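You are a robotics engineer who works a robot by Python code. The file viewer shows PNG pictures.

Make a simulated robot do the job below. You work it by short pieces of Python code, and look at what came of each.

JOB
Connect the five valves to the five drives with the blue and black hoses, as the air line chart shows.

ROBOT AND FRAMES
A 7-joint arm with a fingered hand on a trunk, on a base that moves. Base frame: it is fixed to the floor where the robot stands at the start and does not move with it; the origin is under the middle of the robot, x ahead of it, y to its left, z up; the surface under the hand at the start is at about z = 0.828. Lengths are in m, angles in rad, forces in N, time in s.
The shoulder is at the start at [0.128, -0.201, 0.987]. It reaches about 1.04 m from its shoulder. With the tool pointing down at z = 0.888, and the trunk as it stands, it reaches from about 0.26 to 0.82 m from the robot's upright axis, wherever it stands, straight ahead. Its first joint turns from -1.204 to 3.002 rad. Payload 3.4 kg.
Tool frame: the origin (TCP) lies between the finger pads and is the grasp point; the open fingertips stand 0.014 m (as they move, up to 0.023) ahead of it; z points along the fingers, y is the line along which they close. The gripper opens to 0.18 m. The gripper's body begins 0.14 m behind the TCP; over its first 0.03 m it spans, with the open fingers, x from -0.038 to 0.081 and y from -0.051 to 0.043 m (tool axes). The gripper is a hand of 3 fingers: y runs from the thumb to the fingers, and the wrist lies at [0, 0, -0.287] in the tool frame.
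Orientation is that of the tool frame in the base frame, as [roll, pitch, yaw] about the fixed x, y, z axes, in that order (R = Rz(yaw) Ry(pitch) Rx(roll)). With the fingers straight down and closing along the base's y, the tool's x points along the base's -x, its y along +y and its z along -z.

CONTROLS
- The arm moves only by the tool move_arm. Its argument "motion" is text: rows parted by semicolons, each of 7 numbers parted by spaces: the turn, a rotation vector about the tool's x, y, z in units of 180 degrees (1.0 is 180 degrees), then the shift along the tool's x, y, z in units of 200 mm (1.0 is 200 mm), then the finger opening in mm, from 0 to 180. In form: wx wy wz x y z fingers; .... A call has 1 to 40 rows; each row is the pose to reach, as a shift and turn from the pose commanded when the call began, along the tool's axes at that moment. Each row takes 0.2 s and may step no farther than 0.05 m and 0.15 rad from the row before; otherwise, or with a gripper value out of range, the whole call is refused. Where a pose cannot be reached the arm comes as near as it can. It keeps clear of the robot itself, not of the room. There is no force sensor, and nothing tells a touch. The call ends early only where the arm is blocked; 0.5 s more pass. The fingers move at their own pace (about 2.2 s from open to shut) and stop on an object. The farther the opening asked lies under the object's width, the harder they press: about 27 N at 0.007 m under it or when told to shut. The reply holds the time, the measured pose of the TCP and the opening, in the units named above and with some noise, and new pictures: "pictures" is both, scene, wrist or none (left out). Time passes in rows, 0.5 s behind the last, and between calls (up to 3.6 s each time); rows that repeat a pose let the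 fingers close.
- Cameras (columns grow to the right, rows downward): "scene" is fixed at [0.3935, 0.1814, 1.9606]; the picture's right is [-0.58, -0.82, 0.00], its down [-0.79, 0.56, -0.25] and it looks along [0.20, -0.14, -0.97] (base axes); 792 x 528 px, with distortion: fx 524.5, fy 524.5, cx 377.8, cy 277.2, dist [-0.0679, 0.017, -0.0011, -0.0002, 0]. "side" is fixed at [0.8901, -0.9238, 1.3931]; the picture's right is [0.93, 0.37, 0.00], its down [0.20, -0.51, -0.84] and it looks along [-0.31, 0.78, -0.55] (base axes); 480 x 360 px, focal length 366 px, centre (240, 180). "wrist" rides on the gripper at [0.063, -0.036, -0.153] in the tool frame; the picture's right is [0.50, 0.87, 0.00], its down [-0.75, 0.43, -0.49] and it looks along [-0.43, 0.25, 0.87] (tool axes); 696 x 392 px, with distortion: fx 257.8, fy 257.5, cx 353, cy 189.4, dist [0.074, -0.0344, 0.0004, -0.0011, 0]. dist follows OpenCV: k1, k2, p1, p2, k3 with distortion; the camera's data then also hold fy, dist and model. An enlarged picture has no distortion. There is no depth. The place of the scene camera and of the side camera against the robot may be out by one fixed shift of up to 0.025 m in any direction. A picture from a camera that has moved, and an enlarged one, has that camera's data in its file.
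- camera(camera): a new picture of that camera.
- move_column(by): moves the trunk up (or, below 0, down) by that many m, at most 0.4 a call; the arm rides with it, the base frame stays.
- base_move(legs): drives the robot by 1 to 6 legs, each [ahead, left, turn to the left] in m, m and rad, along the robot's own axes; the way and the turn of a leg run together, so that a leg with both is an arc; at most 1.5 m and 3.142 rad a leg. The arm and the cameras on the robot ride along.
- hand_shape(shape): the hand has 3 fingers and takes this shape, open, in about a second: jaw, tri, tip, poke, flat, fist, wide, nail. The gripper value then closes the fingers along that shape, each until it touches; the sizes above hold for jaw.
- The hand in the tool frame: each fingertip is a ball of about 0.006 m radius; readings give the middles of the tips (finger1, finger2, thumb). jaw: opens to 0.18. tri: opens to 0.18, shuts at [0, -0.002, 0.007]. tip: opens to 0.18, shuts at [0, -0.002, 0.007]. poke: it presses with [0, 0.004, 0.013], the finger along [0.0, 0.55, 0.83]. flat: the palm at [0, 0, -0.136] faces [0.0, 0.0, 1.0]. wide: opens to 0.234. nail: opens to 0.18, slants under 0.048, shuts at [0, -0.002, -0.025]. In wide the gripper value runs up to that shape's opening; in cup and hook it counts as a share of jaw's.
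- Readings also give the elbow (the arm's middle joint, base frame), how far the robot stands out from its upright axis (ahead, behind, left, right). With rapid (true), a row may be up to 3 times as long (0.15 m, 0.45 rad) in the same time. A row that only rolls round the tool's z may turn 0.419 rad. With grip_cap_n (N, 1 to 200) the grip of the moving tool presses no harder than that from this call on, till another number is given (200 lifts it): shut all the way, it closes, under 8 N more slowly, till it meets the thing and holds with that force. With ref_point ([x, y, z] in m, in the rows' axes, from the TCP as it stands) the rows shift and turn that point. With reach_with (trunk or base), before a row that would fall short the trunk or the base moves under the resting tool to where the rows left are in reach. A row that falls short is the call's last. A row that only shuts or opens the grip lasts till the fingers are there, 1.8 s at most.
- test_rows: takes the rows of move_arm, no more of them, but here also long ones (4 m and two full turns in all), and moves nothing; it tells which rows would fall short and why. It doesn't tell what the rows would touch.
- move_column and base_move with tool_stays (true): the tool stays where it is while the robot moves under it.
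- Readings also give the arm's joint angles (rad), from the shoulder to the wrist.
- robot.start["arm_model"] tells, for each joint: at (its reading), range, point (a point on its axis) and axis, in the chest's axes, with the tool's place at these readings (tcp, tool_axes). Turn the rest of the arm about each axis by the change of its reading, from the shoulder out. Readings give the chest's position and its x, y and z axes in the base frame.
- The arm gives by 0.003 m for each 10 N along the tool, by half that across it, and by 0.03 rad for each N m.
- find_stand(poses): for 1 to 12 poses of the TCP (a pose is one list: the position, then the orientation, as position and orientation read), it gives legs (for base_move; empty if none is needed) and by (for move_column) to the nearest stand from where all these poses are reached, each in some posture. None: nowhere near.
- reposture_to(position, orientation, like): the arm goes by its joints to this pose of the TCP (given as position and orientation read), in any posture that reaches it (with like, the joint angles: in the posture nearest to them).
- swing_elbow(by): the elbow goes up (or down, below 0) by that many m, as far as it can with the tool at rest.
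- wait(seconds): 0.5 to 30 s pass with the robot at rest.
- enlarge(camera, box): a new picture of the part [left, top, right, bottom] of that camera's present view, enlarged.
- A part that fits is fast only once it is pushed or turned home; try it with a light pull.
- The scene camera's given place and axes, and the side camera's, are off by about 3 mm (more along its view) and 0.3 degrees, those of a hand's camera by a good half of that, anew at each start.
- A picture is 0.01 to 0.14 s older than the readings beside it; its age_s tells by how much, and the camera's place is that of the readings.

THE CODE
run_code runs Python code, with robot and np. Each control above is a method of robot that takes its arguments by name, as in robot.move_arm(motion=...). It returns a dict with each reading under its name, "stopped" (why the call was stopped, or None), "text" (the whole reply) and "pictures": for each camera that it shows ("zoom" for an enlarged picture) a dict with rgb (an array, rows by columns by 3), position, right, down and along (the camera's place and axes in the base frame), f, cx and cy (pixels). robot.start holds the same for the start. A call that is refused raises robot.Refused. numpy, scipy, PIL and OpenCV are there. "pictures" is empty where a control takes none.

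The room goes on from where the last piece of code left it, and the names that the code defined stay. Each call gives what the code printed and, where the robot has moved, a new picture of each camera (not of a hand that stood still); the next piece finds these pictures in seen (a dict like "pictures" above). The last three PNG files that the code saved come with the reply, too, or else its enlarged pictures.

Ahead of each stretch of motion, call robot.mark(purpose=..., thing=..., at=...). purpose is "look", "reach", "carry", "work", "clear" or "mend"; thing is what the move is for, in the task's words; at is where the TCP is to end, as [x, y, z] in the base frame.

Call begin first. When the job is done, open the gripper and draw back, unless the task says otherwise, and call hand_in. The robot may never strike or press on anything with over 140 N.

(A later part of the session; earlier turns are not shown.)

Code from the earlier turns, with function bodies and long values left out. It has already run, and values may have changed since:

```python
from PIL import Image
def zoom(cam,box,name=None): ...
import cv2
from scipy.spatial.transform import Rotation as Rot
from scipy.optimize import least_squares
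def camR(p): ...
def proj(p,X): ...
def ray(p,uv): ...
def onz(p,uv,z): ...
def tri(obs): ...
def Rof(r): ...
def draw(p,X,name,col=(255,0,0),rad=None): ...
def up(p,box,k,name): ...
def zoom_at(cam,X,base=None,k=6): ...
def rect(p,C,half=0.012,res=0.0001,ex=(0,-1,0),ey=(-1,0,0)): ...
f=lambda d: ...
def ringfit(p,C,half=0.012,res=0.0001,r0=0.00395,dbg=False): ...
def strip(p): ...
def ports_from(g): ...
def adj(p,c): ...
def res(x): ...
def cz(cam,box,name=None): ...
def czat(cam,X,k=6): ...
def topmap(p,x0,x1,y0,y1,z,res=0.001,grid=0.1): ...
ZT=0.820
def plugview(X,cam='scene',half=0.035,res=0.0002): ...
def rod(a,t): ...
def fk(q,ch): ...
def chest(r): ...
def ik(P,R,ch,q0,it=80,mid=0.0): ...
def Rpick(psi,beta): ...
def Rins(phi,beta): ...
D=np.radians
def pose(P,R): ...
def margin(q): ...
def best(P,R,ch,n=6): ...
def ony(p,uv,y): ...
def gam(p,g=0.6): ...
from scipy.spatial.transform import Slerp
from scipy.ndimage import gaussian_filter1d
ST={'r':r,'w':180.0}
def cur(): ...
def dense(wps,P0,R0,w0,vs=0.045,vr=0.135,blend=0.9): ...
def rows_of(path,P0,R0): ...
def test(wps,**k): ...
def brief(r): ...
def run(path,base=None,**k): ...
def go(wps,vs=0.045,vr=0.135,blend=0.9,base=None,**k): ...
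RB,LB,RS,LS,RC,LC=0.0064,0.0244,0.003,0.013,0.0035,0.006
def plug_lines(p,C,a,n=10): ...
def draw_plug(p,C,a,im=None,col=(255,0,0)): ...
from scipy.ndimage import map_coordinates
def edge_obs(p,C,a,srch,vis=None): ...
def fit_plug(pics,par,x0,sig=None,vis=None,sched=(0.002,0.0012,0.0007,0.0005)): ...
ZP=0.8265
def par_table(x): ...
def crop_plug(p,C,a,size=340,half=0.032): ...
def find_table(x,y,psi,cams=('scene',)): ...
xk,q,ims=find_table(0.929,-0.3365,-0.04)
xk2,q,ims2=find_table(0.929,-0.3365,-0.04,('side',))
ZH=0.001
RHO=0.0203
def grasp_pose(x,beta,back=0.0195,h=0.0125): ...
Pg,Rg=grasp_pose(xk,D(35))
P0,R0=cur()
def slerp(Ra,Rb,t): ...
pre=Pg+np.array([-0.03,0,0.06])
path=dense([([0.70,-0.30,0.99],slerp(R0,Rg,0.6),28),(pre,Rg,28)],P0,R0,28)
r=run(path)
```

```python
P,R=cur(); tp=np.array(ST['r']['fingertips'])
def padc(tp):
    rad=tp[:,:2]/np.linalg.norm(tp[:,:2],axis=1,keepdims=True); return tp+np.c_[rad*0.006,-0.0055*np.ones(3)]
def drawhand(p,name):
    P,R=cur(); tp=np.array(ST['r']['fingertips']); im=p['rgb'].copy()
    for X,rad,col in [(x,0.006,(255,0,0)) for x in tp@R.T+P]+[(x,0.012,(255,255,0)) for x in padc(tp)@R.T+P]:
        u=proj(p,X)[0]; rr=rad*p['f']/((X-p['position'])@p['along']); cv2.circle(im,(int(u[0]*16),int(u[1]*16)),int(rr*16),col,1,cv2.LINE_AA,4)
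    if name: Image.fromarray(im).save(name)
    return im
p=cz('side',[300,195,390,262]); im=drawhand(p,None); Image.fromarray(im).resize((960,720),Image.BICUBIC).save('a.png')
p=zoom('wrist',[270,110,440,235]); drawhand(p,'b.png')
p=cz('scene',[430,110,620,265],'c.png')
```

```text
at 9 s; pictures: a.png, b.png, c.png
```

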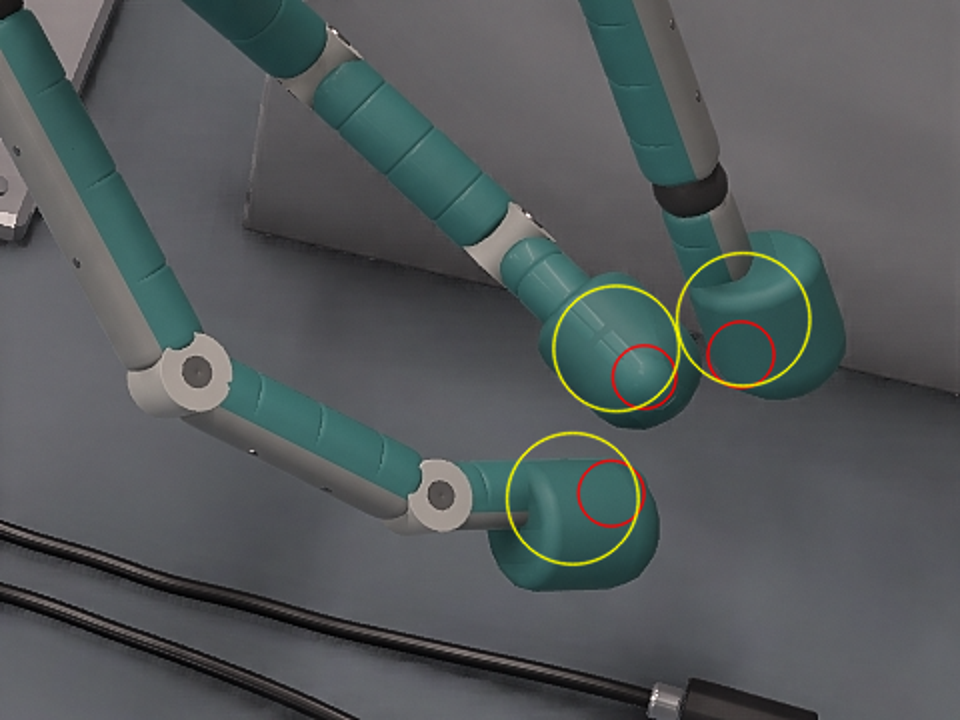

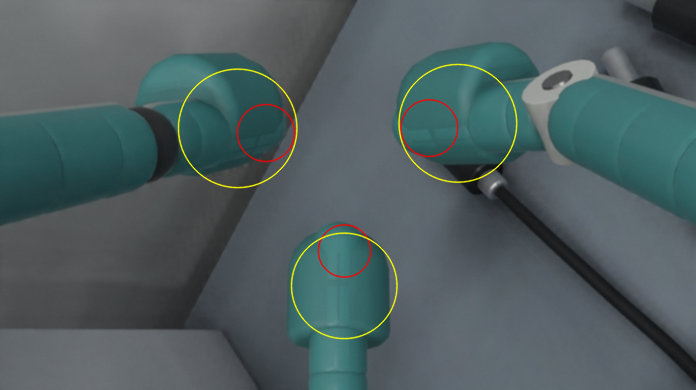

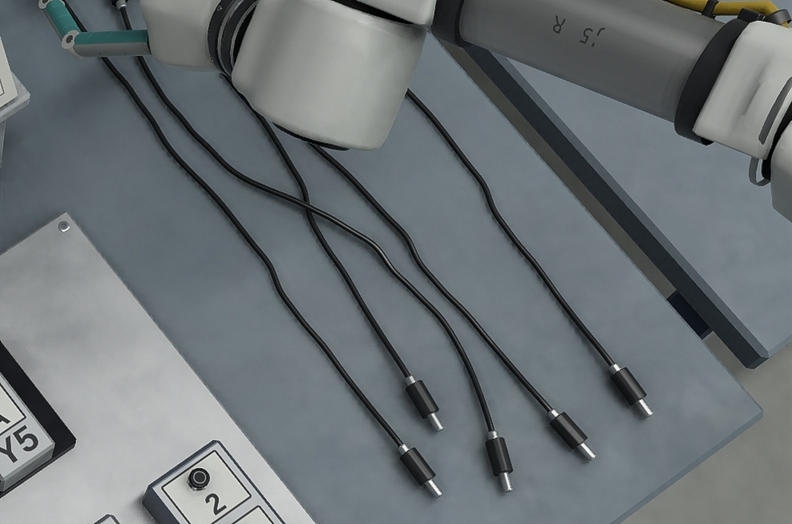

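```python
P,R=cur()
def toolcam(p,P,R):
    q=dict(p); q['position']=R.T@(np.array(p['position'])-P)
    for a in ('right','down','along'): q[a]=R.T@np.array(p[a])
    return q
def onplane(p,uv,az):
    e=np.array([np.cos(az),np.sin(az),0]); n=np.array([-e[1],e[0],0]); d=ray(p,uv); o=p['position']; X=o+d*(-(o@n)/(d@n))[:,None]; return np.c_[X@e,X[:,2]]
ps1=cz('side',[300,195,390,262]); pt=toolcam(ps1,P,R)
print(onplane(pt,np.array([(180,378),(428,498),(611,494)])/2,D(30)))
pS=cz('side',[262,130,392,262]); Image.fromarray(pS['rgb']).resize((960,720),Image.BICUBIC).save('a.png')
pS2=cz('side',[325,205,405,265]); Image.fromarray(pS2['rgb']).resize((1440,1080),Image.BICUBIC).crop((200,0,1100,900)).save('b.png')
pC=cz('scene',[395,55,527,143]); Image.fromarray(pC['rgb']).save('c.png')
```

```text
[[ 0.0602 -0.0703]
 [ 0.0454 -0.0205]
 [ 0.0206  0.0073]]
at 9 s; pictures: a.png, b.png, c.png
```

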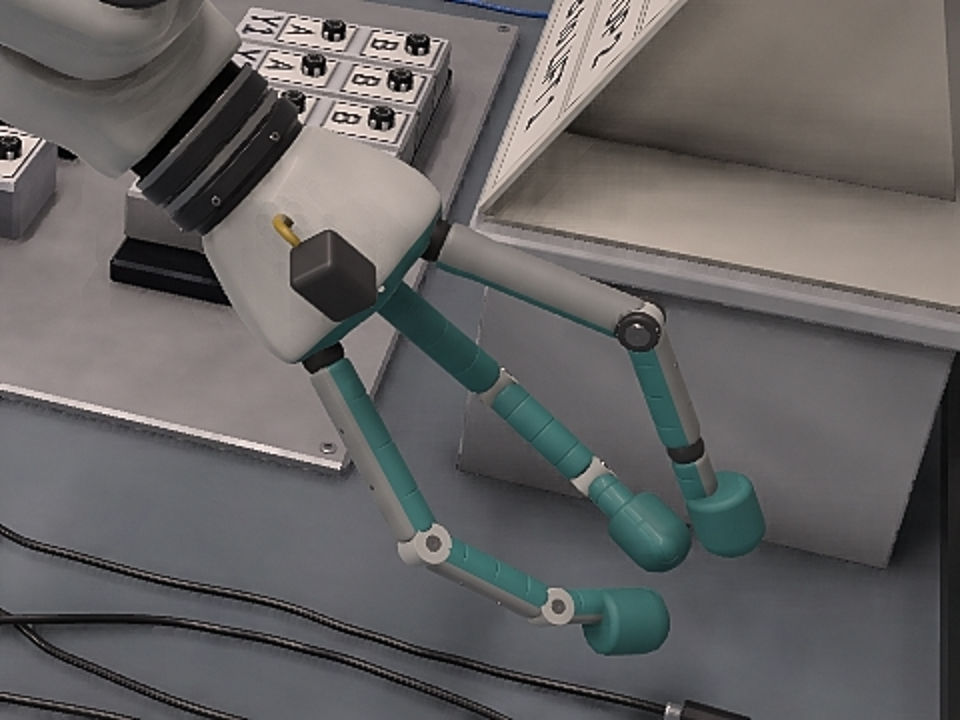

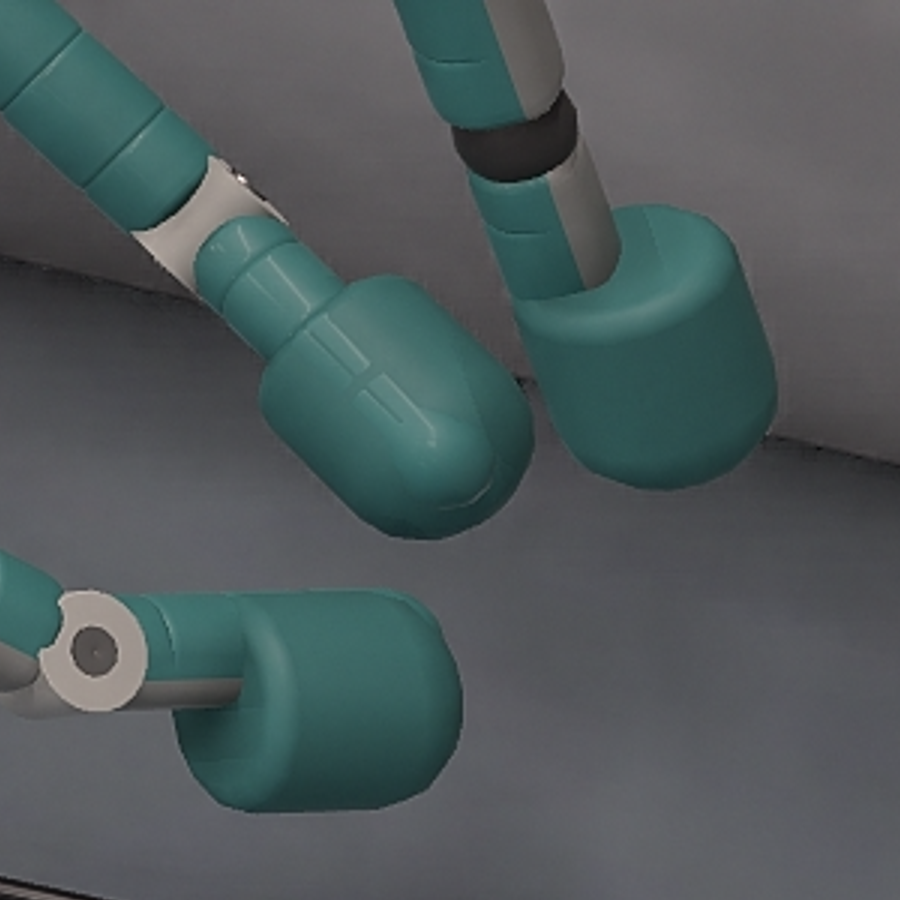

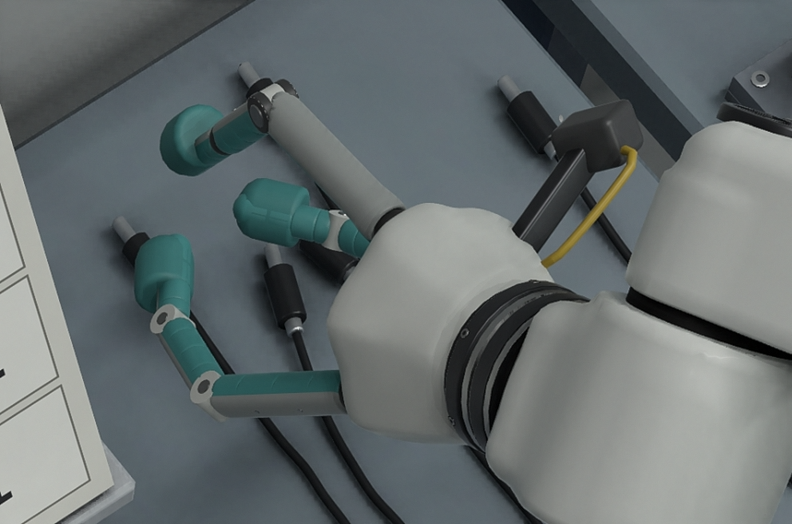

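```python
AZ=np.radians([30,150,270])
def pad_pts(tip,az,th,Rp=0.012,e=0.006,s0=-0.004,c=0.0095,s1=-0.0205):
    er=np.array([np.cos(az),np.sin(az),0]); ez=np.array([0,0,1.]); et=np.cross(ez,er)
    d=-np.sin(th)*er+np.cos(th)*ez; o=np.cos(th)*er+np.sin(th)*ez; B=tip+e*o
    ph=np.linspace(0,2*np.pi,36,endpoint=False); ring=np.cos(ph)[:,None]*o+np.sin(ph)[:,None]*et
    pts=[B+s1*d+ring*(Rp-0.002),B+(s1+0.002)*d+ring*Rp]+[B+(s0+c*np.sin(t))*d+ring*Rp*np.cos(t) for t in np.linspace(0,np.pi/2,9)]
    return np.vstack(pts)
def overlay(p,P,R,tp,th,k=2,**kw):
    im=cv2.resize(p['rgb'],None,fx=k,fy=k,interpolation=cv2.INTER_CUBIC)
    for i in range(3):
        u=(proj(p,pad_pts(tp[i],AZ[i],th,**kw)@R.T+P)+0.5)*k-0.5
        h=cv2.convexHull((u*16).astype(np.int32)); cv2.polylines(im,[h],True,(255,255,0),1,cv2.LINE_AA,4)
    return im
pW=zoom('wrist',[280,115,425,225])
Image.fromarray(overlay(pS2,P,R,tp,D(42),3)[:900,200:1100]).save('a.png')
Image.fromarray(overlay(pW,P,R,tp,D(42),2)).save('b.png')
Image.fromarray(overlay(pC,P,R,tp,D(42),3)[250:1000,350:1100]).save('c.png')
```

```text
at 9 s; pictures: a.png, b.png, c.png
```

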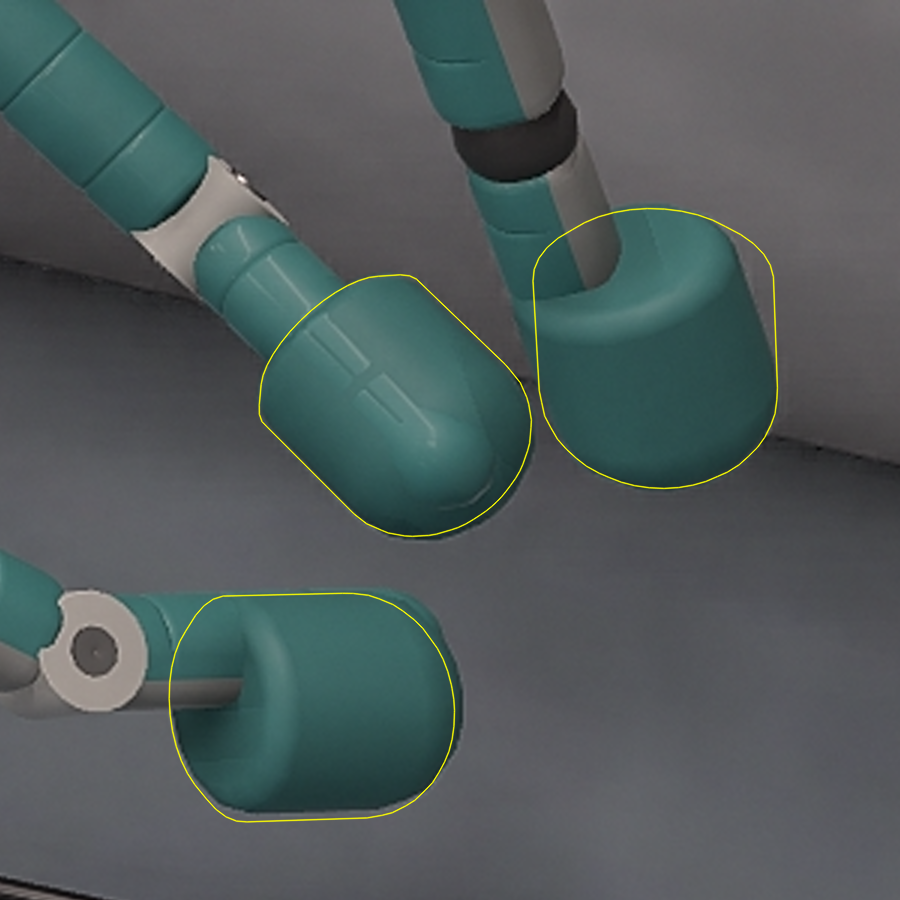

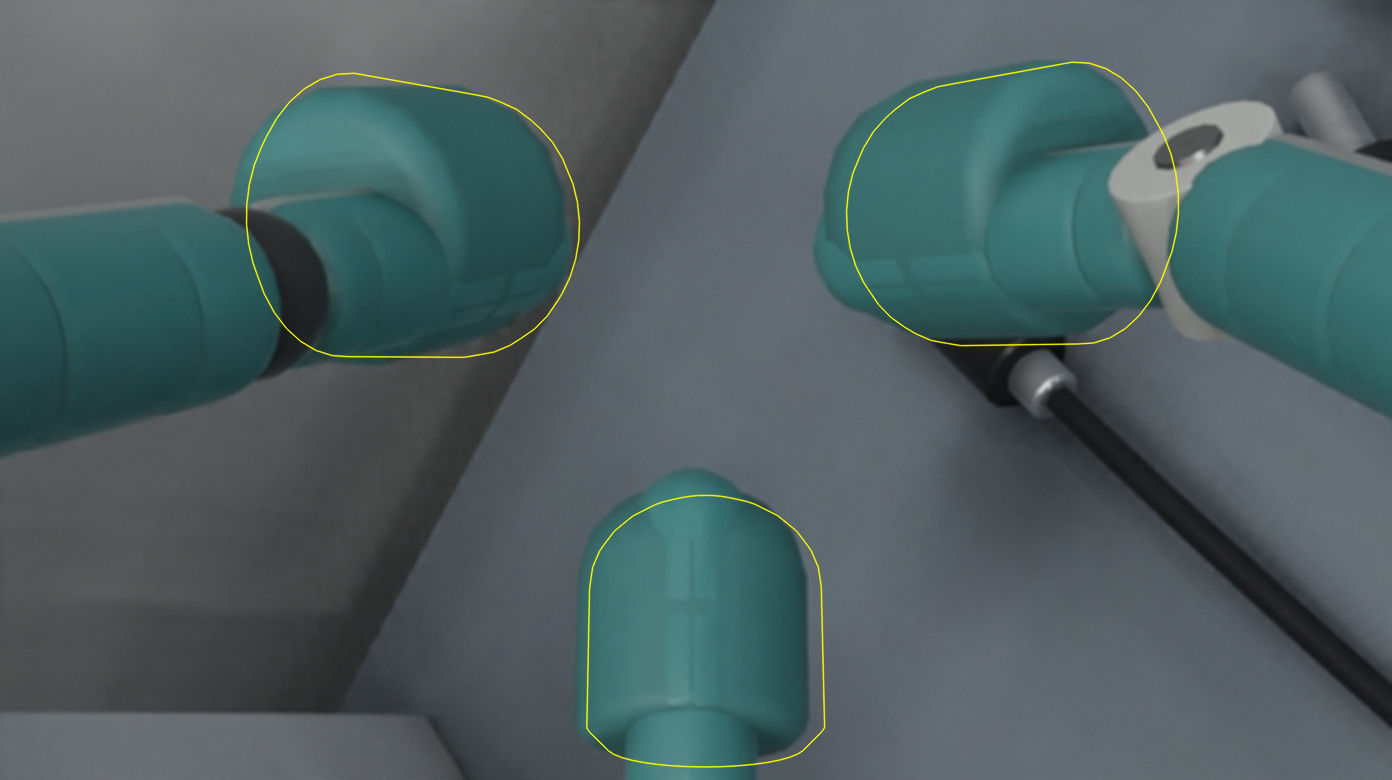

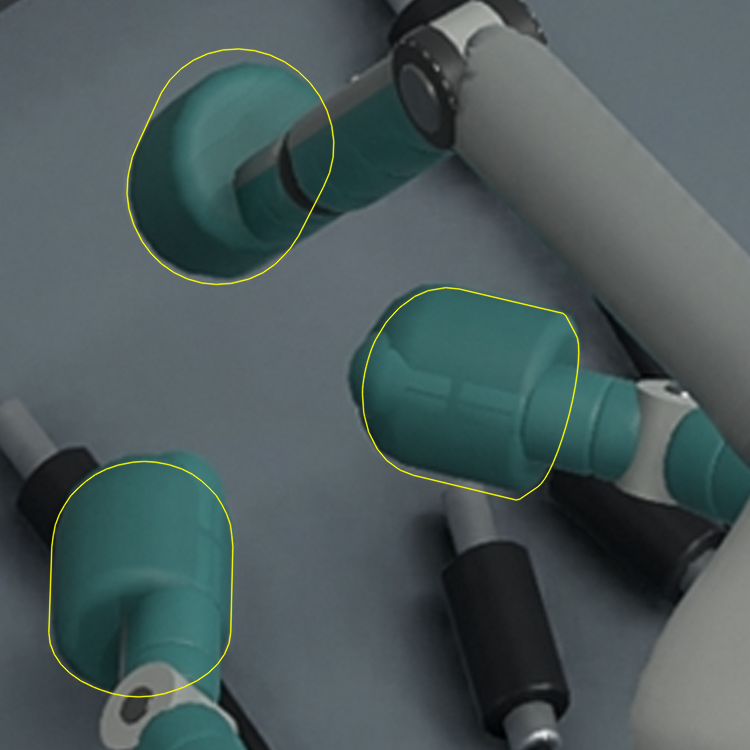

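```python
robot.mark(purpose='reach',thing='black hose',at=list(map(float,Pg)))
r=robot.base_move(legs=[[0.2,0.18,0.0]],tool_stays=True); ST['r']=r; print(r['text'])
```

```text
clock: 14.8
position: [0.895, -0.3329, 0.9029]
orientation: [-2.183, -0.002, -1.615]
width: 0.0275
shape: jaw
fingertips: [[0.0182, 0.0099, 0.0068], [-0.0166, 0.0093, 0.0068], [0.0005, -0.0197, 0.0054]]
joint angles: [1.834, 1.319, -2.196, 1.518, -2.182, 0.281, 0.791]
elbow: [0.3532, -0.3873, 1.2461]
trunk travel left (down, up): [-0.347, 0.196]
robot x, y, heading: [0.1972, 0.179, -0.003]
stands out: [0.721, 0.283, 0.263, 0.649]
chest position: [0.2127, 0.1709, 1.2399]
chest axes: [[0.9992, 0.0044, -0.0405], [-0.0042, 1.0, 0.0064], [0.0406, -0.0062, 0.9992]]
at 15 s; pictures: scene, wrist, side
```

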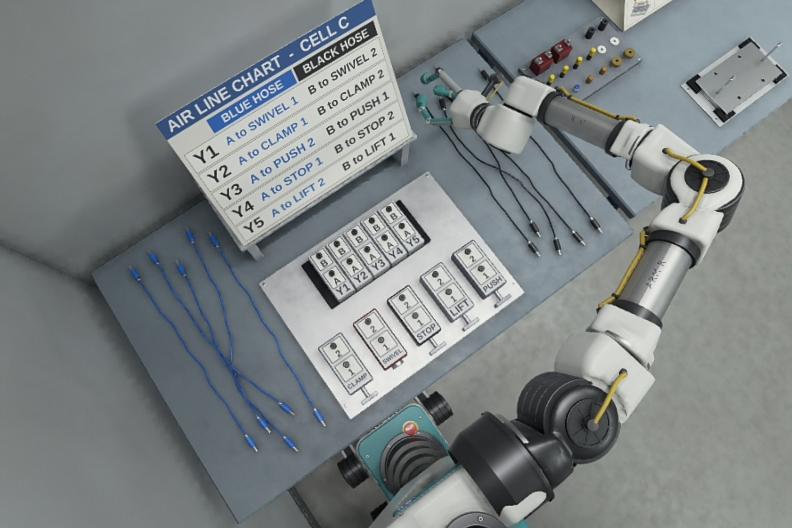

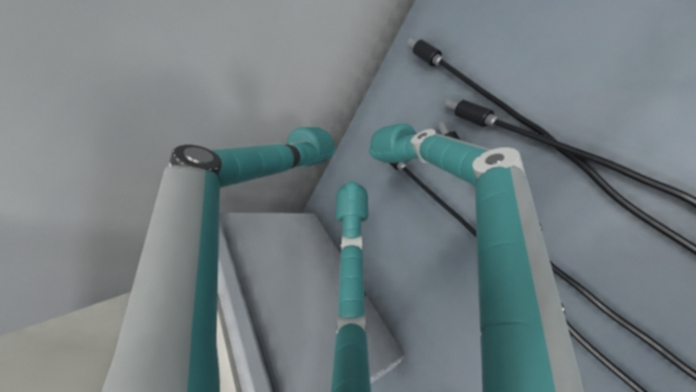

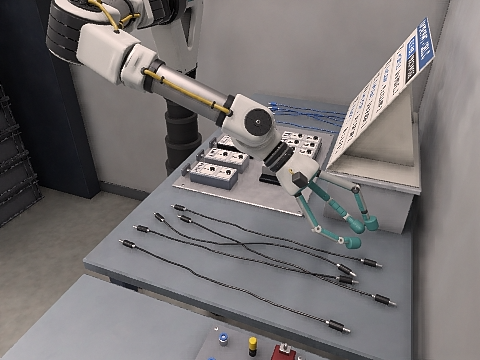

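```python
def tips_w(w):
    rr=w/2000+0.006; return np.array([[rr*np.cos(a),rr*np.sin(a),0.0068] for a in AZ])
def slant(w,i): return D((42 if i<2 else 27)+(28-w)*0.3)
def ball(c,r,n=120):
    k=np.arange(n)+0.5; ph=np.arccos(1-2*k/n); th=np.pi*(1+5**0.5)*k; return c+r*np.c_[np.cos(th)*np.sin(ph),np.sin(th)*np.sin(ph),np.cos(ph)]
def pad_all(w,i):
    t=tips_w(w)[i]; return np.vstack([pad_pts(t,AZ[i],slant(w,i),Rp=0.0117,s0=-0.0035),ball(t,0.006)])
def pinch_geo(beta):
    R=Rpick(0,beta)
    for w in np.arange(30,0,-0.25):
        X=pad_all(w,0)@R.T; h=-X[:,2].min(); d=np.hypot(X[:,1],X[:,2]+h-RB)
        if d.min()<RB: break
    c=X[d.argmin()]; h28=-(pad_all(26,0)@R.T)[:,2].min()
    return w,h,c[0],np.degrees(np.arctan2(c[2]+h-RB,abs(c[1]))),h28,[(pad_all(ww,2)@R.T)[:,0].max()-c[0] for ww in (0,6)]
for bb in (25,30,35,40,45,55,70): print(bb,pinch_geo(D(bb)))
R_=Rpick(0,D(35)); X=pad_all(26,0)@R_.T; print(X.min(0),X.max(0))
```

```text
25 (np.float64(12.25), np.float64(0.024507393052288724), np.float64(0.002480384878273024), np.float64(23.134065641333304), np.float64(0.02688089748900403), [np.float64(0.020900822949701914), np.float64(0.021904334071696632)])
30 (np.float64(12.75), np.float64(0.024312633997476626), np.float64(0.0010476207316935738), np.float64(18.53740470712293), np.float64(0.026972389319758712), [np.float64(0.02318145982532018), np.float64(0.02445796557436076)])
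35 (np.float64(12.5), np.float64(0.024380883369265183), np.float64(-0.0003043063629384125), np.float64(19.630300338058376), np.float64(0.02690545559224014), [np.float64(0.025226261146018874), np.float64(0.02673664711259426)])
40 (np.float64(12.5), np.float64(0.024490624323367852), np.float64(-0.0016852571564467194), np.float64(21.291461605234637), np.float64(0.02679480244100632), [np.float64(0.02724691652178466), np.float64(0.028978724418111595)])
45 (np.float64(12.25), np.float64(0.024436946628476782), np.float64(-0.0030087171824009873), np.float64(23.322191792023354), np.float64(0.026508058063518664), [np.float64(0.029015541467674266), np.float64(0.030985956311103336)])
55 (np.float64(12.0), np.float64(0.02393247209642158), np.float64(-0.0036166678749442655), np.float64(21.78754884328766), np.float64(0.025519343817718455), [np.float64(0.03026062188686311), np.float64(0.03249855978632496)])
70 (np.float64(12.0), np.float64(0.022566814735073285), np.float64(-0.0074225038734334345), np.float64(22.519966052004253), np.float64(0.02318547263775443), [np.float64(0.037363673401213146), np.float64(0.03975931323775933)])
[-0.02   -0.0406 -0.0269] [ 0.0097 -0.0105 -0.0016]
at 15 s; pictures: none, as the robot has not moved
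```

```python
def grasp_pose(x,beta,back=0.019):
    C,a=par_table(x); w,h,cx,_,_,_=pinch_geo(beta); P=C-a*(back+cx); P[2]=ZT+h
    return P,Rpick(x[2],beta)
xk=(xk+xk2)/2
Pg,Rg=grasp_pose(xk,D(35)); print(Pg)
pre=Pg-Rg[:,2]*0.022+np.array([0,0,0.004])
robot.mark(purpose='reach',thing='black hose',at=list(map(float,Pg)))
r=go([(pre,Rg,24)])
WB=robot.camera(camera='wrist')['pictures']['wrist']
def wz(X,k=6):
    return zoom_at('wrist',X,robot.camera(camera='wrist')['pictures']['wrist'],k)
def hand_sph(tp):
    S=[]
    for i in range(3):
        w=(np.linalg.norm(tp[i][:2])-0.006)*2000; th=slant(min(w,60),i); er=np.array([np.cos(AZ[i]),np.sin(AZ[i]),0]); ez=np.array([0,0,1.])
        d=-np.sin(th)*er+np.cos(th)*ez; o=np.cos(th)*er+np.sin(th)*ez; t=np.array(tp[i])
        S+=[(t+0.006*o+s*d,0.0117) for s in (-0.005,-0.009,-0.013,-0.016)]+[(t+s*d,0.0065) for s in np.arange(0,-0.04,-0.005)]
        j3=t-0.037*d; j1=er*0.033+ez*-0.138; mid=(j1+j3)/2; L1,L2=0.073,0.052; v=j3-j1; L=np.linalg.norm(v); v/=L; aa=(L1**2-L2**2+L*L)/(2*L); hh=np.sqrt(max(L1**2-aa*aa,0)); nn=er-(er@v)*v; nn/=np.linalg.norm(nn); j2=j1+v*aa+nn*hh
        S+=[(j3+(j2-j3)*s,0.0072) for s in np.linspace(0,1,10)]+[(j2+(j1-j2)*s,0.0082) for s in np.linspace(0,1,12)]
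    return np.array([s[0] for s in S]),np.array([s[1] for s in S])
def make_vis(P,R,tp,grow=0.0008):
    Cc,rr=hand_sph(tp); Cc=Cc@R.T+P
    def vis(o,X):
        d=X-o; L=np.linalg.norm(d,axis=1); d=d/L[:,None]; t=np.clip(d@(Cc-o).T,0,L[:,None]); dist=np.linalg.norm(o+t[...,None]*d[:,None,:]-Cc[None],axis=2)
        return (dist>rr+grow).all(1).astype(float)
    return vis
P,R=cur(); C,a=par_table(xk); pw=wz(C)
vis=make_vis(P,R,ST['r']['fingertips'])
xw,q=fit_plug([pw],par_table,xk,vis=vis,sig=np.array([0.003,0.003,0.05])); print(xk,xw,q)
Image.fromarray(draw_plug(pw,*par_table(xw))).save('a.png')
p=czat('side',C); Image.fromarray(overlay(p,P,R,np.array(ST['r']['fingertips']),D(43),2,Rp=0.0117)).save('b.png')
```

```text
[ 0.9223 -0.3356  0.8444]
t 16.4 pos [0.9055, -0.3347, 0.8614] ori [-2.183, -0.002, -1.615] w 0.0243 stopped None
 tips [[0.0161, 0.0089, 0.0078], [-0.0156, 0.0086, 0.0069], [0.0006, -0.0185, 0.0074]] 
 q [1.616, 1.265, -2.035, 1.436, -2.3, 0.237, 0.894] elbow [0.3734, -0.3812, 1.2278] chest [0.2124, 0.171, 1.2413]
 err mm [1.2 0.2 0.4] rad [-0.0019  0.0014 -0.004 ]
[ 0.9288 -0.3359 -0.0402] [ 0.9303 -0.3359 -0.0345] (42, 0.93)
at 16 s; pictures: scene, wrist, side, a.png, b.png
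```

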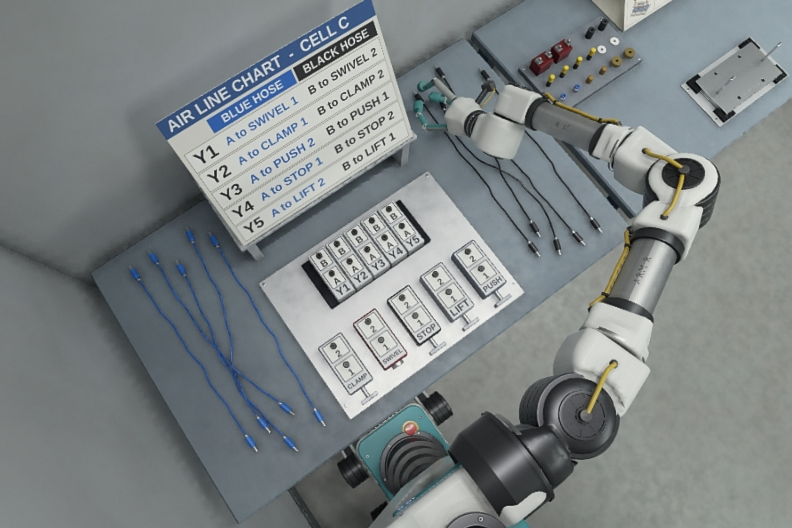

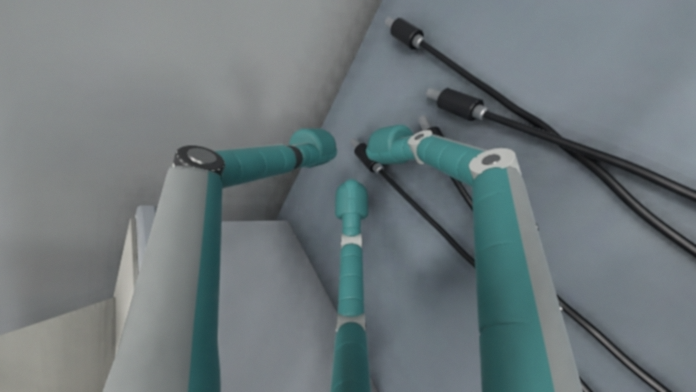

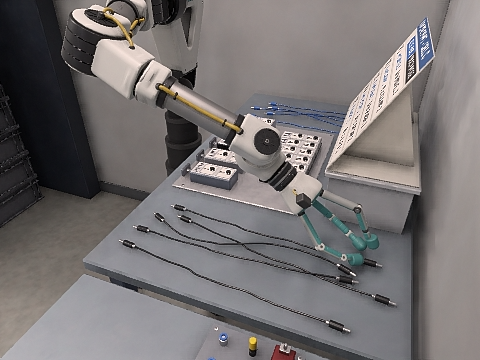

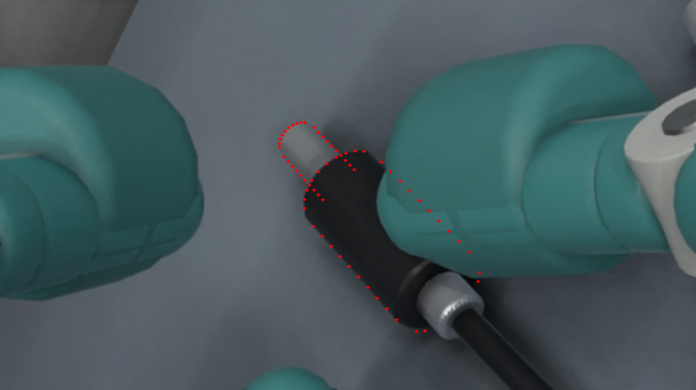

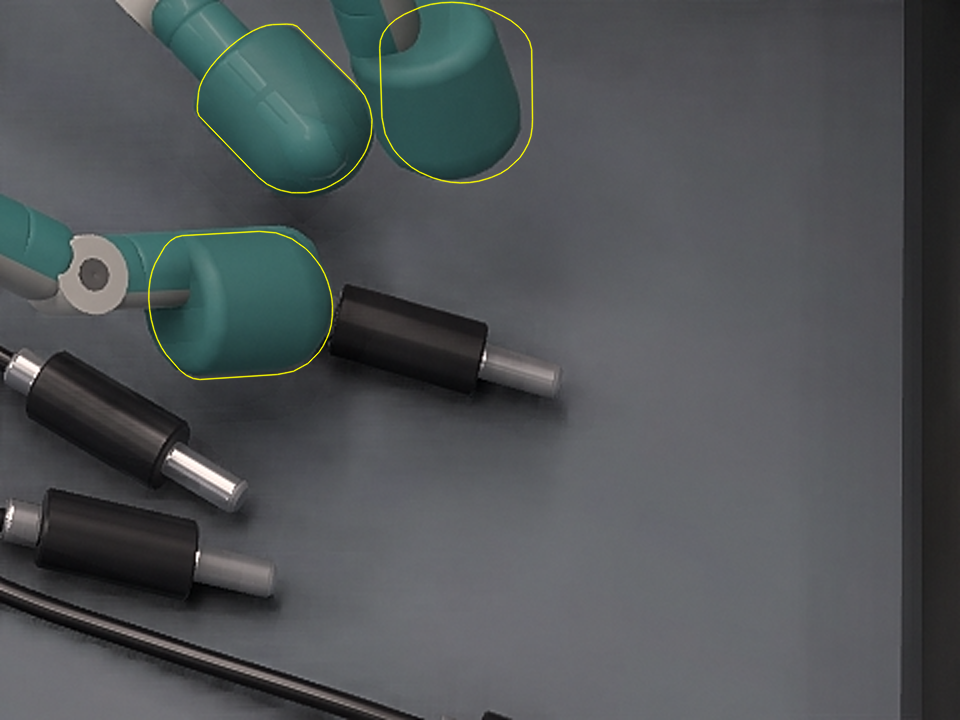

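```python
xg=(xk+xw)/2
Pg,Rg=grasp_pose(xg,D(35)); Z=np.array([0,0,1.])
P0,R0=cur()
path=dense([(Pg+Z*0.008,Rg,24,0.4),(Pg+Z*0.002,Rg,24,0.15)],P0,R0,24,blend=0.4)
path+=[(Pg+Z*0.0012,Rg,18),(Pg+Z*0.0002,Rg,13),(Pg-Z*0.0003,Rg,9),(Pg-Z*0.0003,Rg,5),(Pg-Z*0.0003,Rg,5)]
r=run(path)
P,R=cur(); C,a=par_table(xg)
pw=wz(C-a*0.008); Image.fromarray(pw['rgb']).save('a.png')
p=czat('side',C); Image.fromarray(p['rgb']).resize((960,720),Image.BICUBIC).save('b.png')
p=czat('scene',C); Image.fromarray(p['rgb']).save('c.png')
```

```text
t 19.7 pos [0.9228, -0.3373, 0.8428] ori [-2.183, 0.0, -1.604] w 0.0051 stopped None
 tips [[0.0085, 0.0035, 0.0069], [-0.0071, 0.0025, 0.0068], [-0.0003, -0.0095, 0.0071]] 
 q [1.587, 1.196, -2.061, 1.328, -2.239, 0.166, 0.864] elbow [0.3964, -0.3712, 1.2225] chest [0.2121, 0.1713, 1.2413]
 err mm [-0.2 -1.7 -1.3] rad [0.     0.0013 0.0042]
at 20 s; pictures: scene, wrist, side, a.png, b.png, c.png
```

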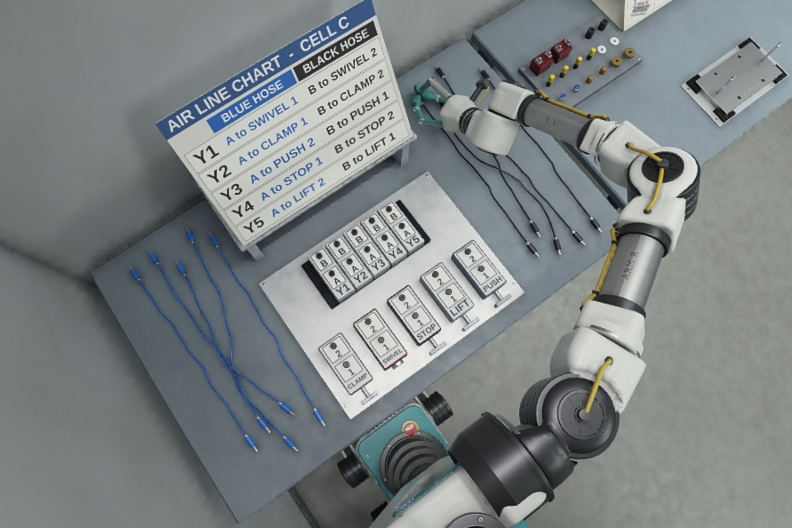

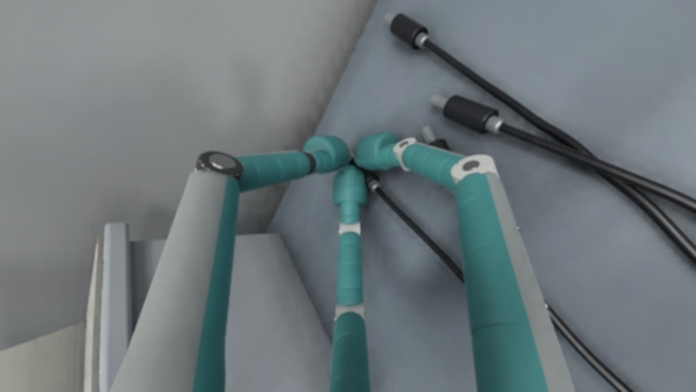

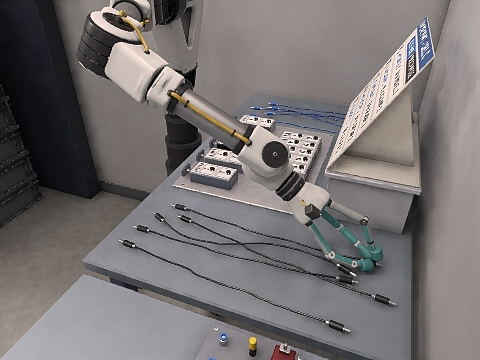

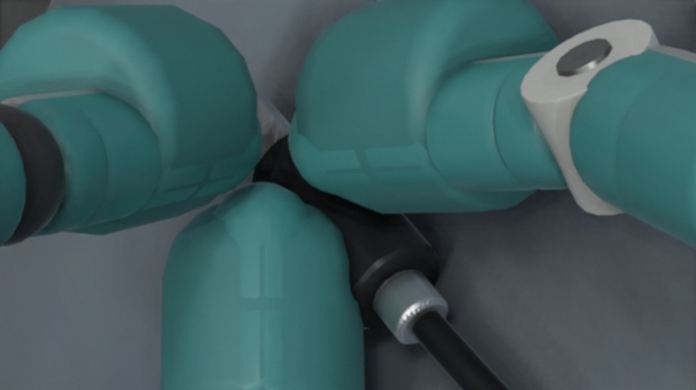

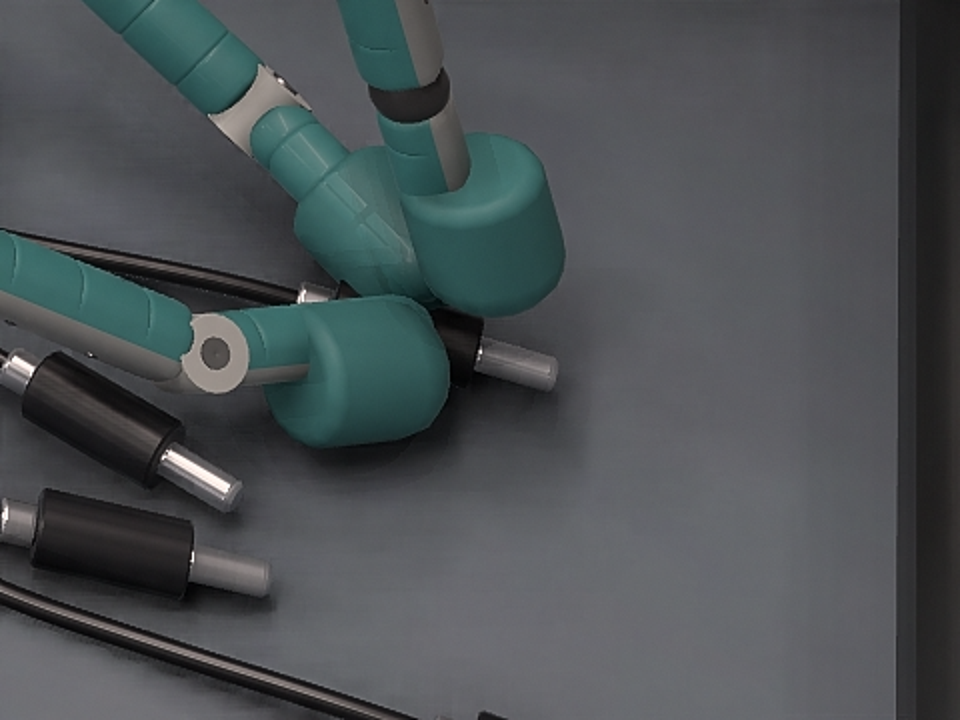

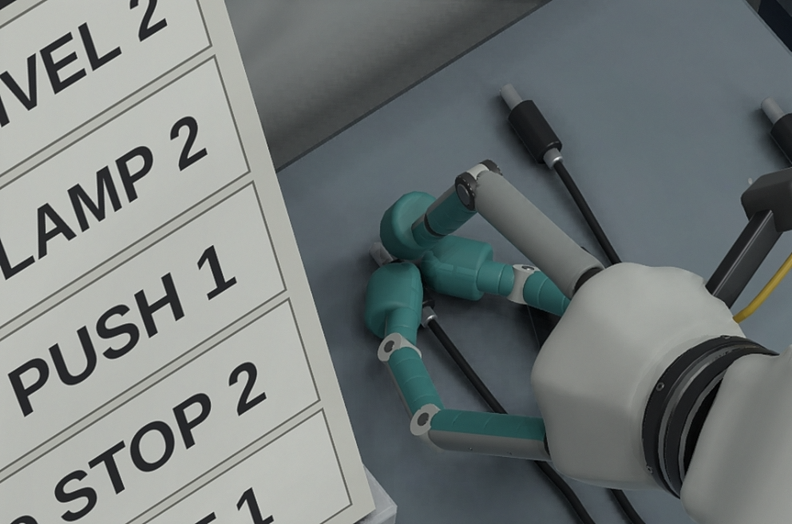

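```python
P,R=cur(); tp=np.array(ST['r']['fingertips']); C,a=par_table(xg)
pS=czat('side',C); pC=czat('scene',C); pw=wz(C-a*0.008)
def par5(x):
    a=np.array([np.cos(x[3])*np.cos(x[4]),np.sin(x[3])*np.cos(x[4]),np.sin(x[4])]); return np.array(x[:3]),a
vis=make_vis(P,R,tp)
x5,q=fit_plug([pS,pC,pw],par5,np.r_[C,xg[2],0],vis=vis,sig=np.array([.003,.003,.003,.05,.02])); print(C,x5,q)
C2,a2=par5(x5)
def ov(p,k):
    q=dict(p); q['rgb']=draw_plug(p,C2,a2); im=cv2.resize(q['rgb'],None,fx=k,fy=k,interpolation=cv2.INTER_CUBIC)
    for i in range(3):
        X=np.vstack([pad_pts(tp[i],AZ[i],slant(5,i),Rp=0.0117,s0=-0.0035),ball(tp[i],0.006)])@R.T+P
        u=(proj(p,X)+0.5)*k-0.5; cv2.polylines(im,[cv2.convexHull((u*16).astype(np.int32))],True,(255,255,0),1,cv2.LINE_AA,4)
        v=X-C2; t=v@a2; d=np.linalg.norm(v-t[:,None]*a2,axis=1); m=(t<0)&(t>-LB)
        if k==2 and m.any(): print(i,'gap to plug',d[m].min()-RB,'lowest',X[:,2].min(),'tip',tp[i]@R.T+P)
    return im
Image.fromarray(ov(pS,3)[200:900,200:1000]).save('a.png'); Image.fromarray(ov(pC,4)[600:1500,1300:2200]).save('b.png'); Image.fromarray(gam({'rgb':ov(pw,2)},0.6)).save('c.png')
```

```text
[ 0.9417 -0.3363  0.8265] [ 0.9406 -0.3364  0.8284 -0.0259 -0.0327] (64, 0.89)
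0 gap to plug -0.0012135794734647763 lowest 0.8203690786866892 tip [ 0.9262 -0.3459  0.836 ]
1 gap to plug -0.004985003746378164 lowest 0.8212449295331121 tip [ 0.9272 -0.3303  0.8368]
2 gap to plug 0.005525011874870116 lowest 0.8405021890088807 tip [ 0.9341 -0.3374  0.8465]
at 20 s; pictures: a.png, b.png, c.png
```

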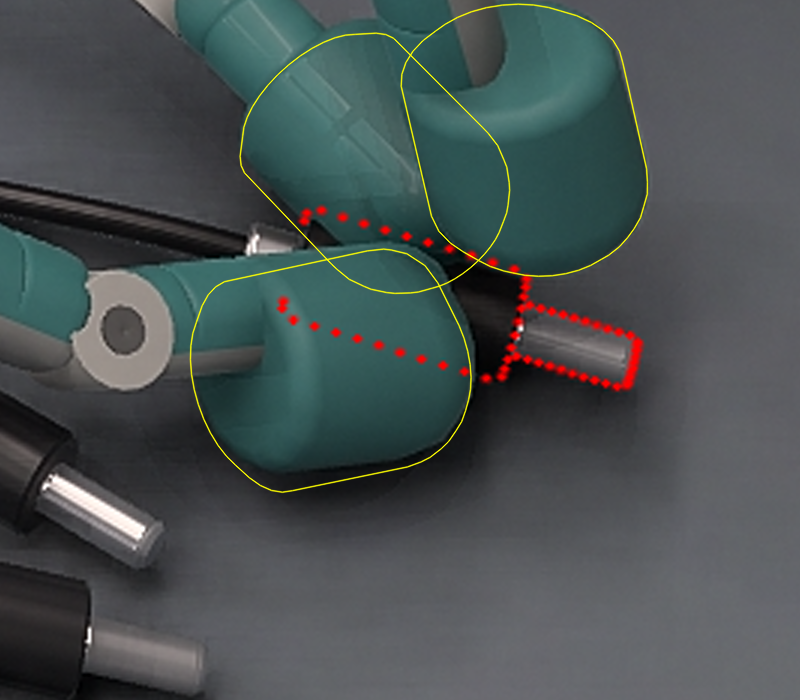

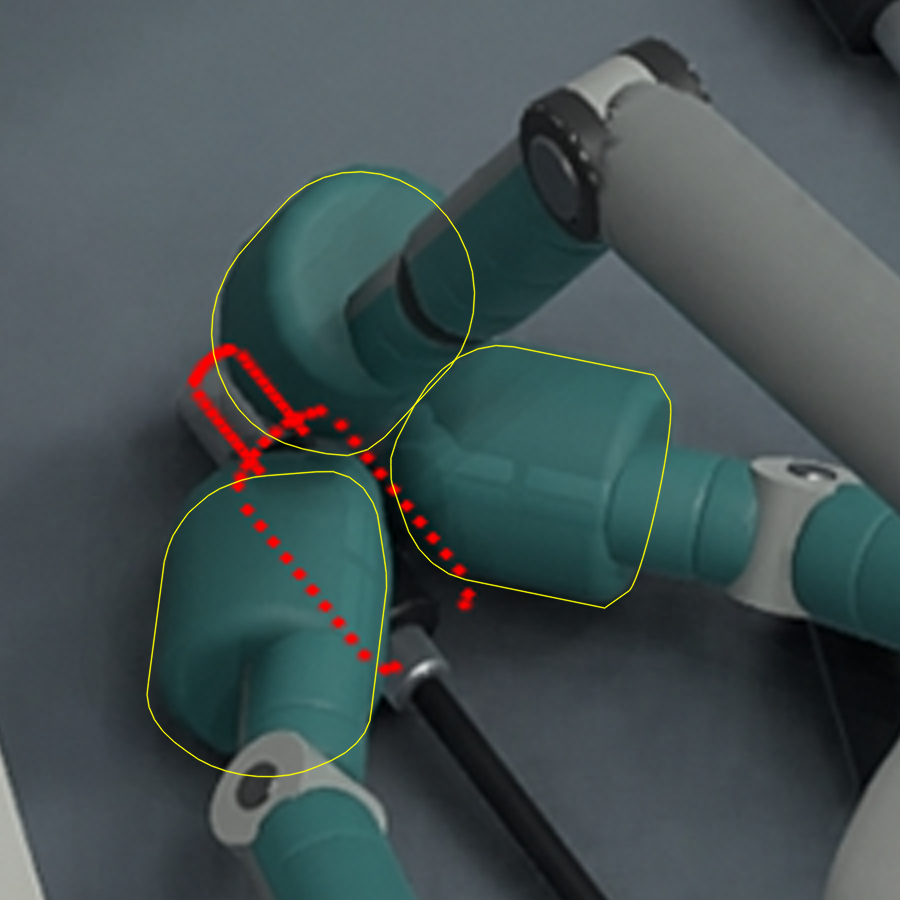

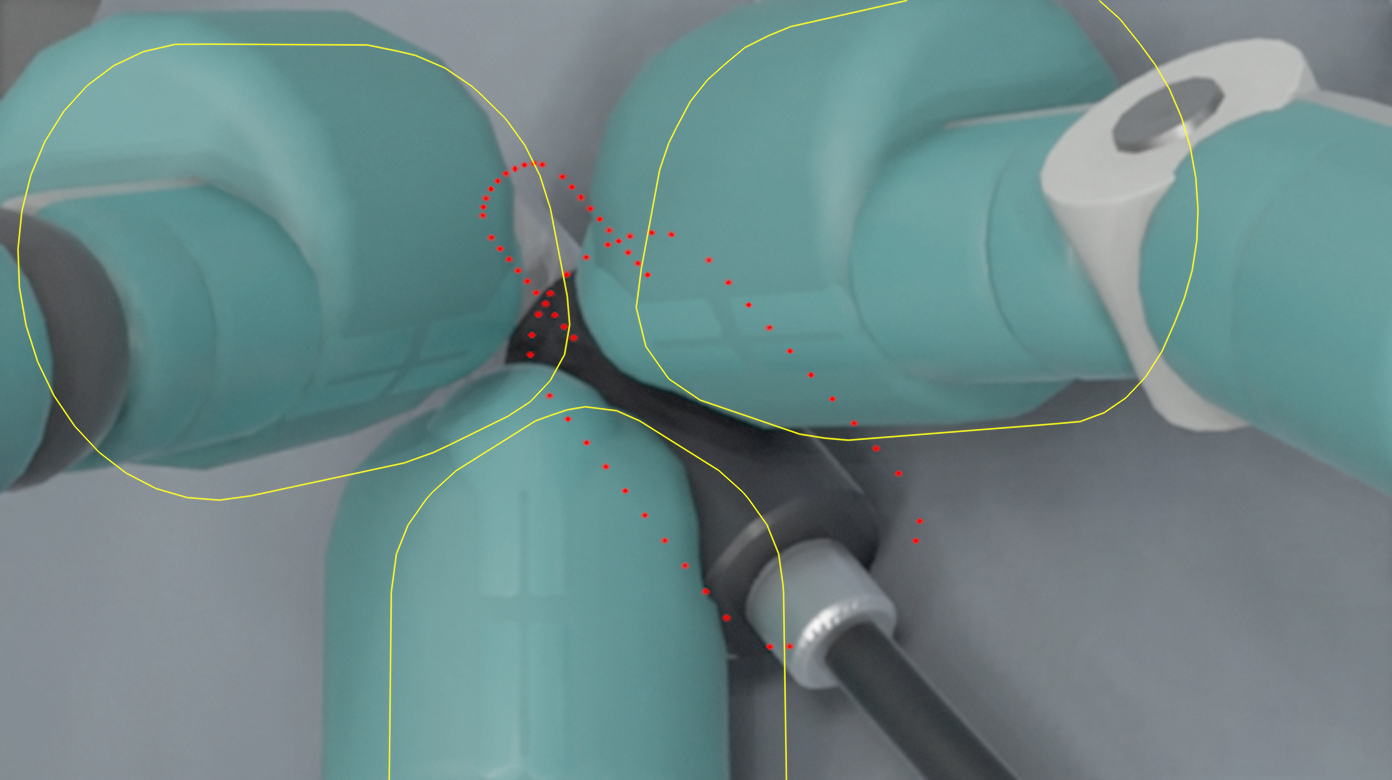

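```python
rr=robot.camera(camera='wrist'); print(rr.keys(), rr['text'])
L=[robot.camera(camera='wrist')['pictures']['wrist'] for _ in range(6)]
for p in L: print(p['position'],p['along'],p['right'],p['age_s'])
print(strip(pw)); print(strip(seen['wrist']))
for p in [pw,seen['wrist'],L[0]]: q=toolcam(p,P,R); print(q['position'],q['along'],q['right'])
q=toolcam(robot.start['pictures']['wrist'],np.array(robot.start['position']),Rof(robot.start)); print(q['position'],q['along'],q['right'])
```

```text
dict_keys(['stopped', 'text', 'taken', 'pictures']) taken
[ 0.8182 -0.3961  0.9623] [ 0.5855  0.4081 -0.7006] [-0.5136 -0.4819 -0.7099] 0.034
[ 0.8182 -0.3961  0.9623] [ 0.5855  0.4081 -0.7006] [-0.5136 -0.4819 -0.7099] 0.034
[ 0.8182 -0.3961  0.9623] [ 0.5855  0.4081 -0.7006] [-0.5136 -0.4819 -0.7099] 0.034
[ 0.8182 -0.3961  0.9623] [ 0.5855  0.4081 -0.7006] [-0.5136 -0.4819 -0.7099] 0.034
[ 0.8182 -0.3961  0.9623] [ 0.5855  0.4081 -0.7006] [-0.5136 -0.4819 -0.7099] 0.034
[ 0.8182 -0.3961  0.9623] [ 0.5855  0.4081 -0.7006] [-0.5136 -0.4819 -0.7099] 0.034
{'position': array([ 0.8182, -0.3961,  0.9623]), 'right': array([-0.5136, -0.4819, -0.7099]), 'down': array([-0.6273,  0.7755, -0.0725]), 'along': array([ 0.5855,  0.4081, -0.7006]), 'f': 1539.5, 'cx': 281.3, 'cy': 325.8, 'age_s': 0.034, '_bl': array([[[ 7.6749,  7.7521,  7.7351],
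        [ 7.7246,  7.7995,  7.7755],
        [ 7.8325,  7.9084,  7.8724],
        ...,
        [ 8.3319,  8.7045,  9.0502],
        [ 8.5273,  8.9018,  9.2237],
        [ 8.6694,  9.0468,  9.352 ]],

       [[ 7.72  ,  7.784 ,  7.7678],
        [ 7.7792,  7.8391,  7.8178],
        [ 7.897 ,  7.9566,  7.926 ],
        ...,
        [ 8.3409,  8.7185,  9.0711],
        [ 8.4802,  8.8634,  9.1917],
        [ 8.5906,  8.9745,  9.2876]],

       [[ 7.7946,  7.8431,  7.8342],
        [ 7.8703,  7.9099,  7.8967],
        [ 8.0128,  8.0447,  8.0221],
        ...,
        [ 8.3477,  8.7407,  9.1008],
        [ 8.3856,  8.7868,  9.1268],
        [ 8.4342,  8.8318,  9.1618]],

       ...,

       [[ 9.4242,  9.9053, 10.2142],
        [ 9.428 ,  9.8986, 10.2101],
        [ 9.4435,  9.8985, 10.205 ],
        ...,
        [ 9.3652,  9.8313, 10.1008],
        [ 9.3202,  9.7917, 10.0682],
        [ 9.2943,  9.7667, 10.0462]],

       [[ 9.3989,  9.8941, 10.2119],
        [ 9.4028,  9.8926, 10.2139],
        [ 9.4192,  9.8942, 10.215 ],
        ...,
        [ 9.3899,  9.8369, 10.1131],
        [ 9.3402,  9.8011, 10.0825],
        [ 9.3133,  9.7819, 10.0657]],

       [[ 9.3958,  9.8984, 10.2111],
        [ 9.3976,  9.8979, 10.2155],
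        [ 9.4104,  9.8973, 10.2196],
        ...,
        [ 9.3971,  9.8388, 10.122 ],
        [ 9.3445,  9.8022, 10.0891],
        [ 9.3184,  9.7858, 10.0745]]], shape=(390, 696, 3), dtype=float32)}
{'position': array([ 0.8182, -0.3961,  0.9623]), 'right': array([-0.5136, -0.4819, -0.7099]), 'down': array([-0.6273,  0.7755, -0.0725]), 'along': array([ 0.5855,  0.4081, -0.7006]), 'f': 257.8, 'cx': 353.0, 'cy': 189.4, 'fy': 257.5, 'dist': array([ 0.074 , -0.0344,  0.0004, -0.0011,  0.    ]), 'model': 'radial', 'age_s': 0.034}
[ 0.0622 -0.0388 -0.1526] [-0.4273  0.2449  0.8704] [0.4987 0.8668 0.001 ]
[ 0.0622 -0.0388 -0.1526] [-0.4273  0.2449  0.8704] [0.4987 0.8668 0.001 ]
[ 0.0622 -0.0388 -0.1526] [-0.4273  0.2449  0.8704] [0.4987 0.8668 0.001 ]
[ 0.061  -0.0338 -0.1532] [-0.428   0.2462  0.8696] [0.4992 0.8665 0.0003]
at 20 s; pictures: none, as the robot has not moved
```

```python
def strip(p): return {a:b for a,b in p.items() if a not in('rgb','_bl')}
ims=[]
for nm,g in {'k2f':(0.8845,-0.374,-0.38),'k3f':(0.890,-0.4005,0.08),'k4f':(0.9595,-0.4235,-0.1)}.items():
    Cc=np.r_[g[:2],ZP]; ps_=czat('side',Cc); xs,q=fit_plug([ps_],par_table,g,vis=vis); 
    pw_=wz(Cc); xw_,q2=fit_plug([pw_],par_table,xs,vis=vis,sig=np.array([.004,.004,.05]),sched=(0.003,0.002,0.0012,0.0007,0.0005))
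    print(nm,xs,q,xw_,q2); ims.append(np.vstack([crop_plug(ps_,*par_table(xs)),crop_plug(pw_,*par_table(xs))]))
ims.append(np.vstack([crop_plug(pS,*par_table(xk)),crop_plug(pw,*par_table(xk))]))
Image.fromarray(gam({'rgb':np.hstack(ims)},0.7)).save('a.png')
```

```text
k2f [ 0.8836 -0.3736 -0.3967] (57, 0.82) [ 0.8862 -0.3727 -0.3919] (22, 1.0)
k3f [ 0.889  -0.4004  0.0677] (64, 0.8) [ 0.8913 -0.4001  0.1059] (54, 0.89)
k4f [ 0.9584 -0.423  -0.1016] (64, 0.89) [ 0.9617 -0.4228 -0.0987] (56, 0.89)
at 20 s; pictures: a.png
```

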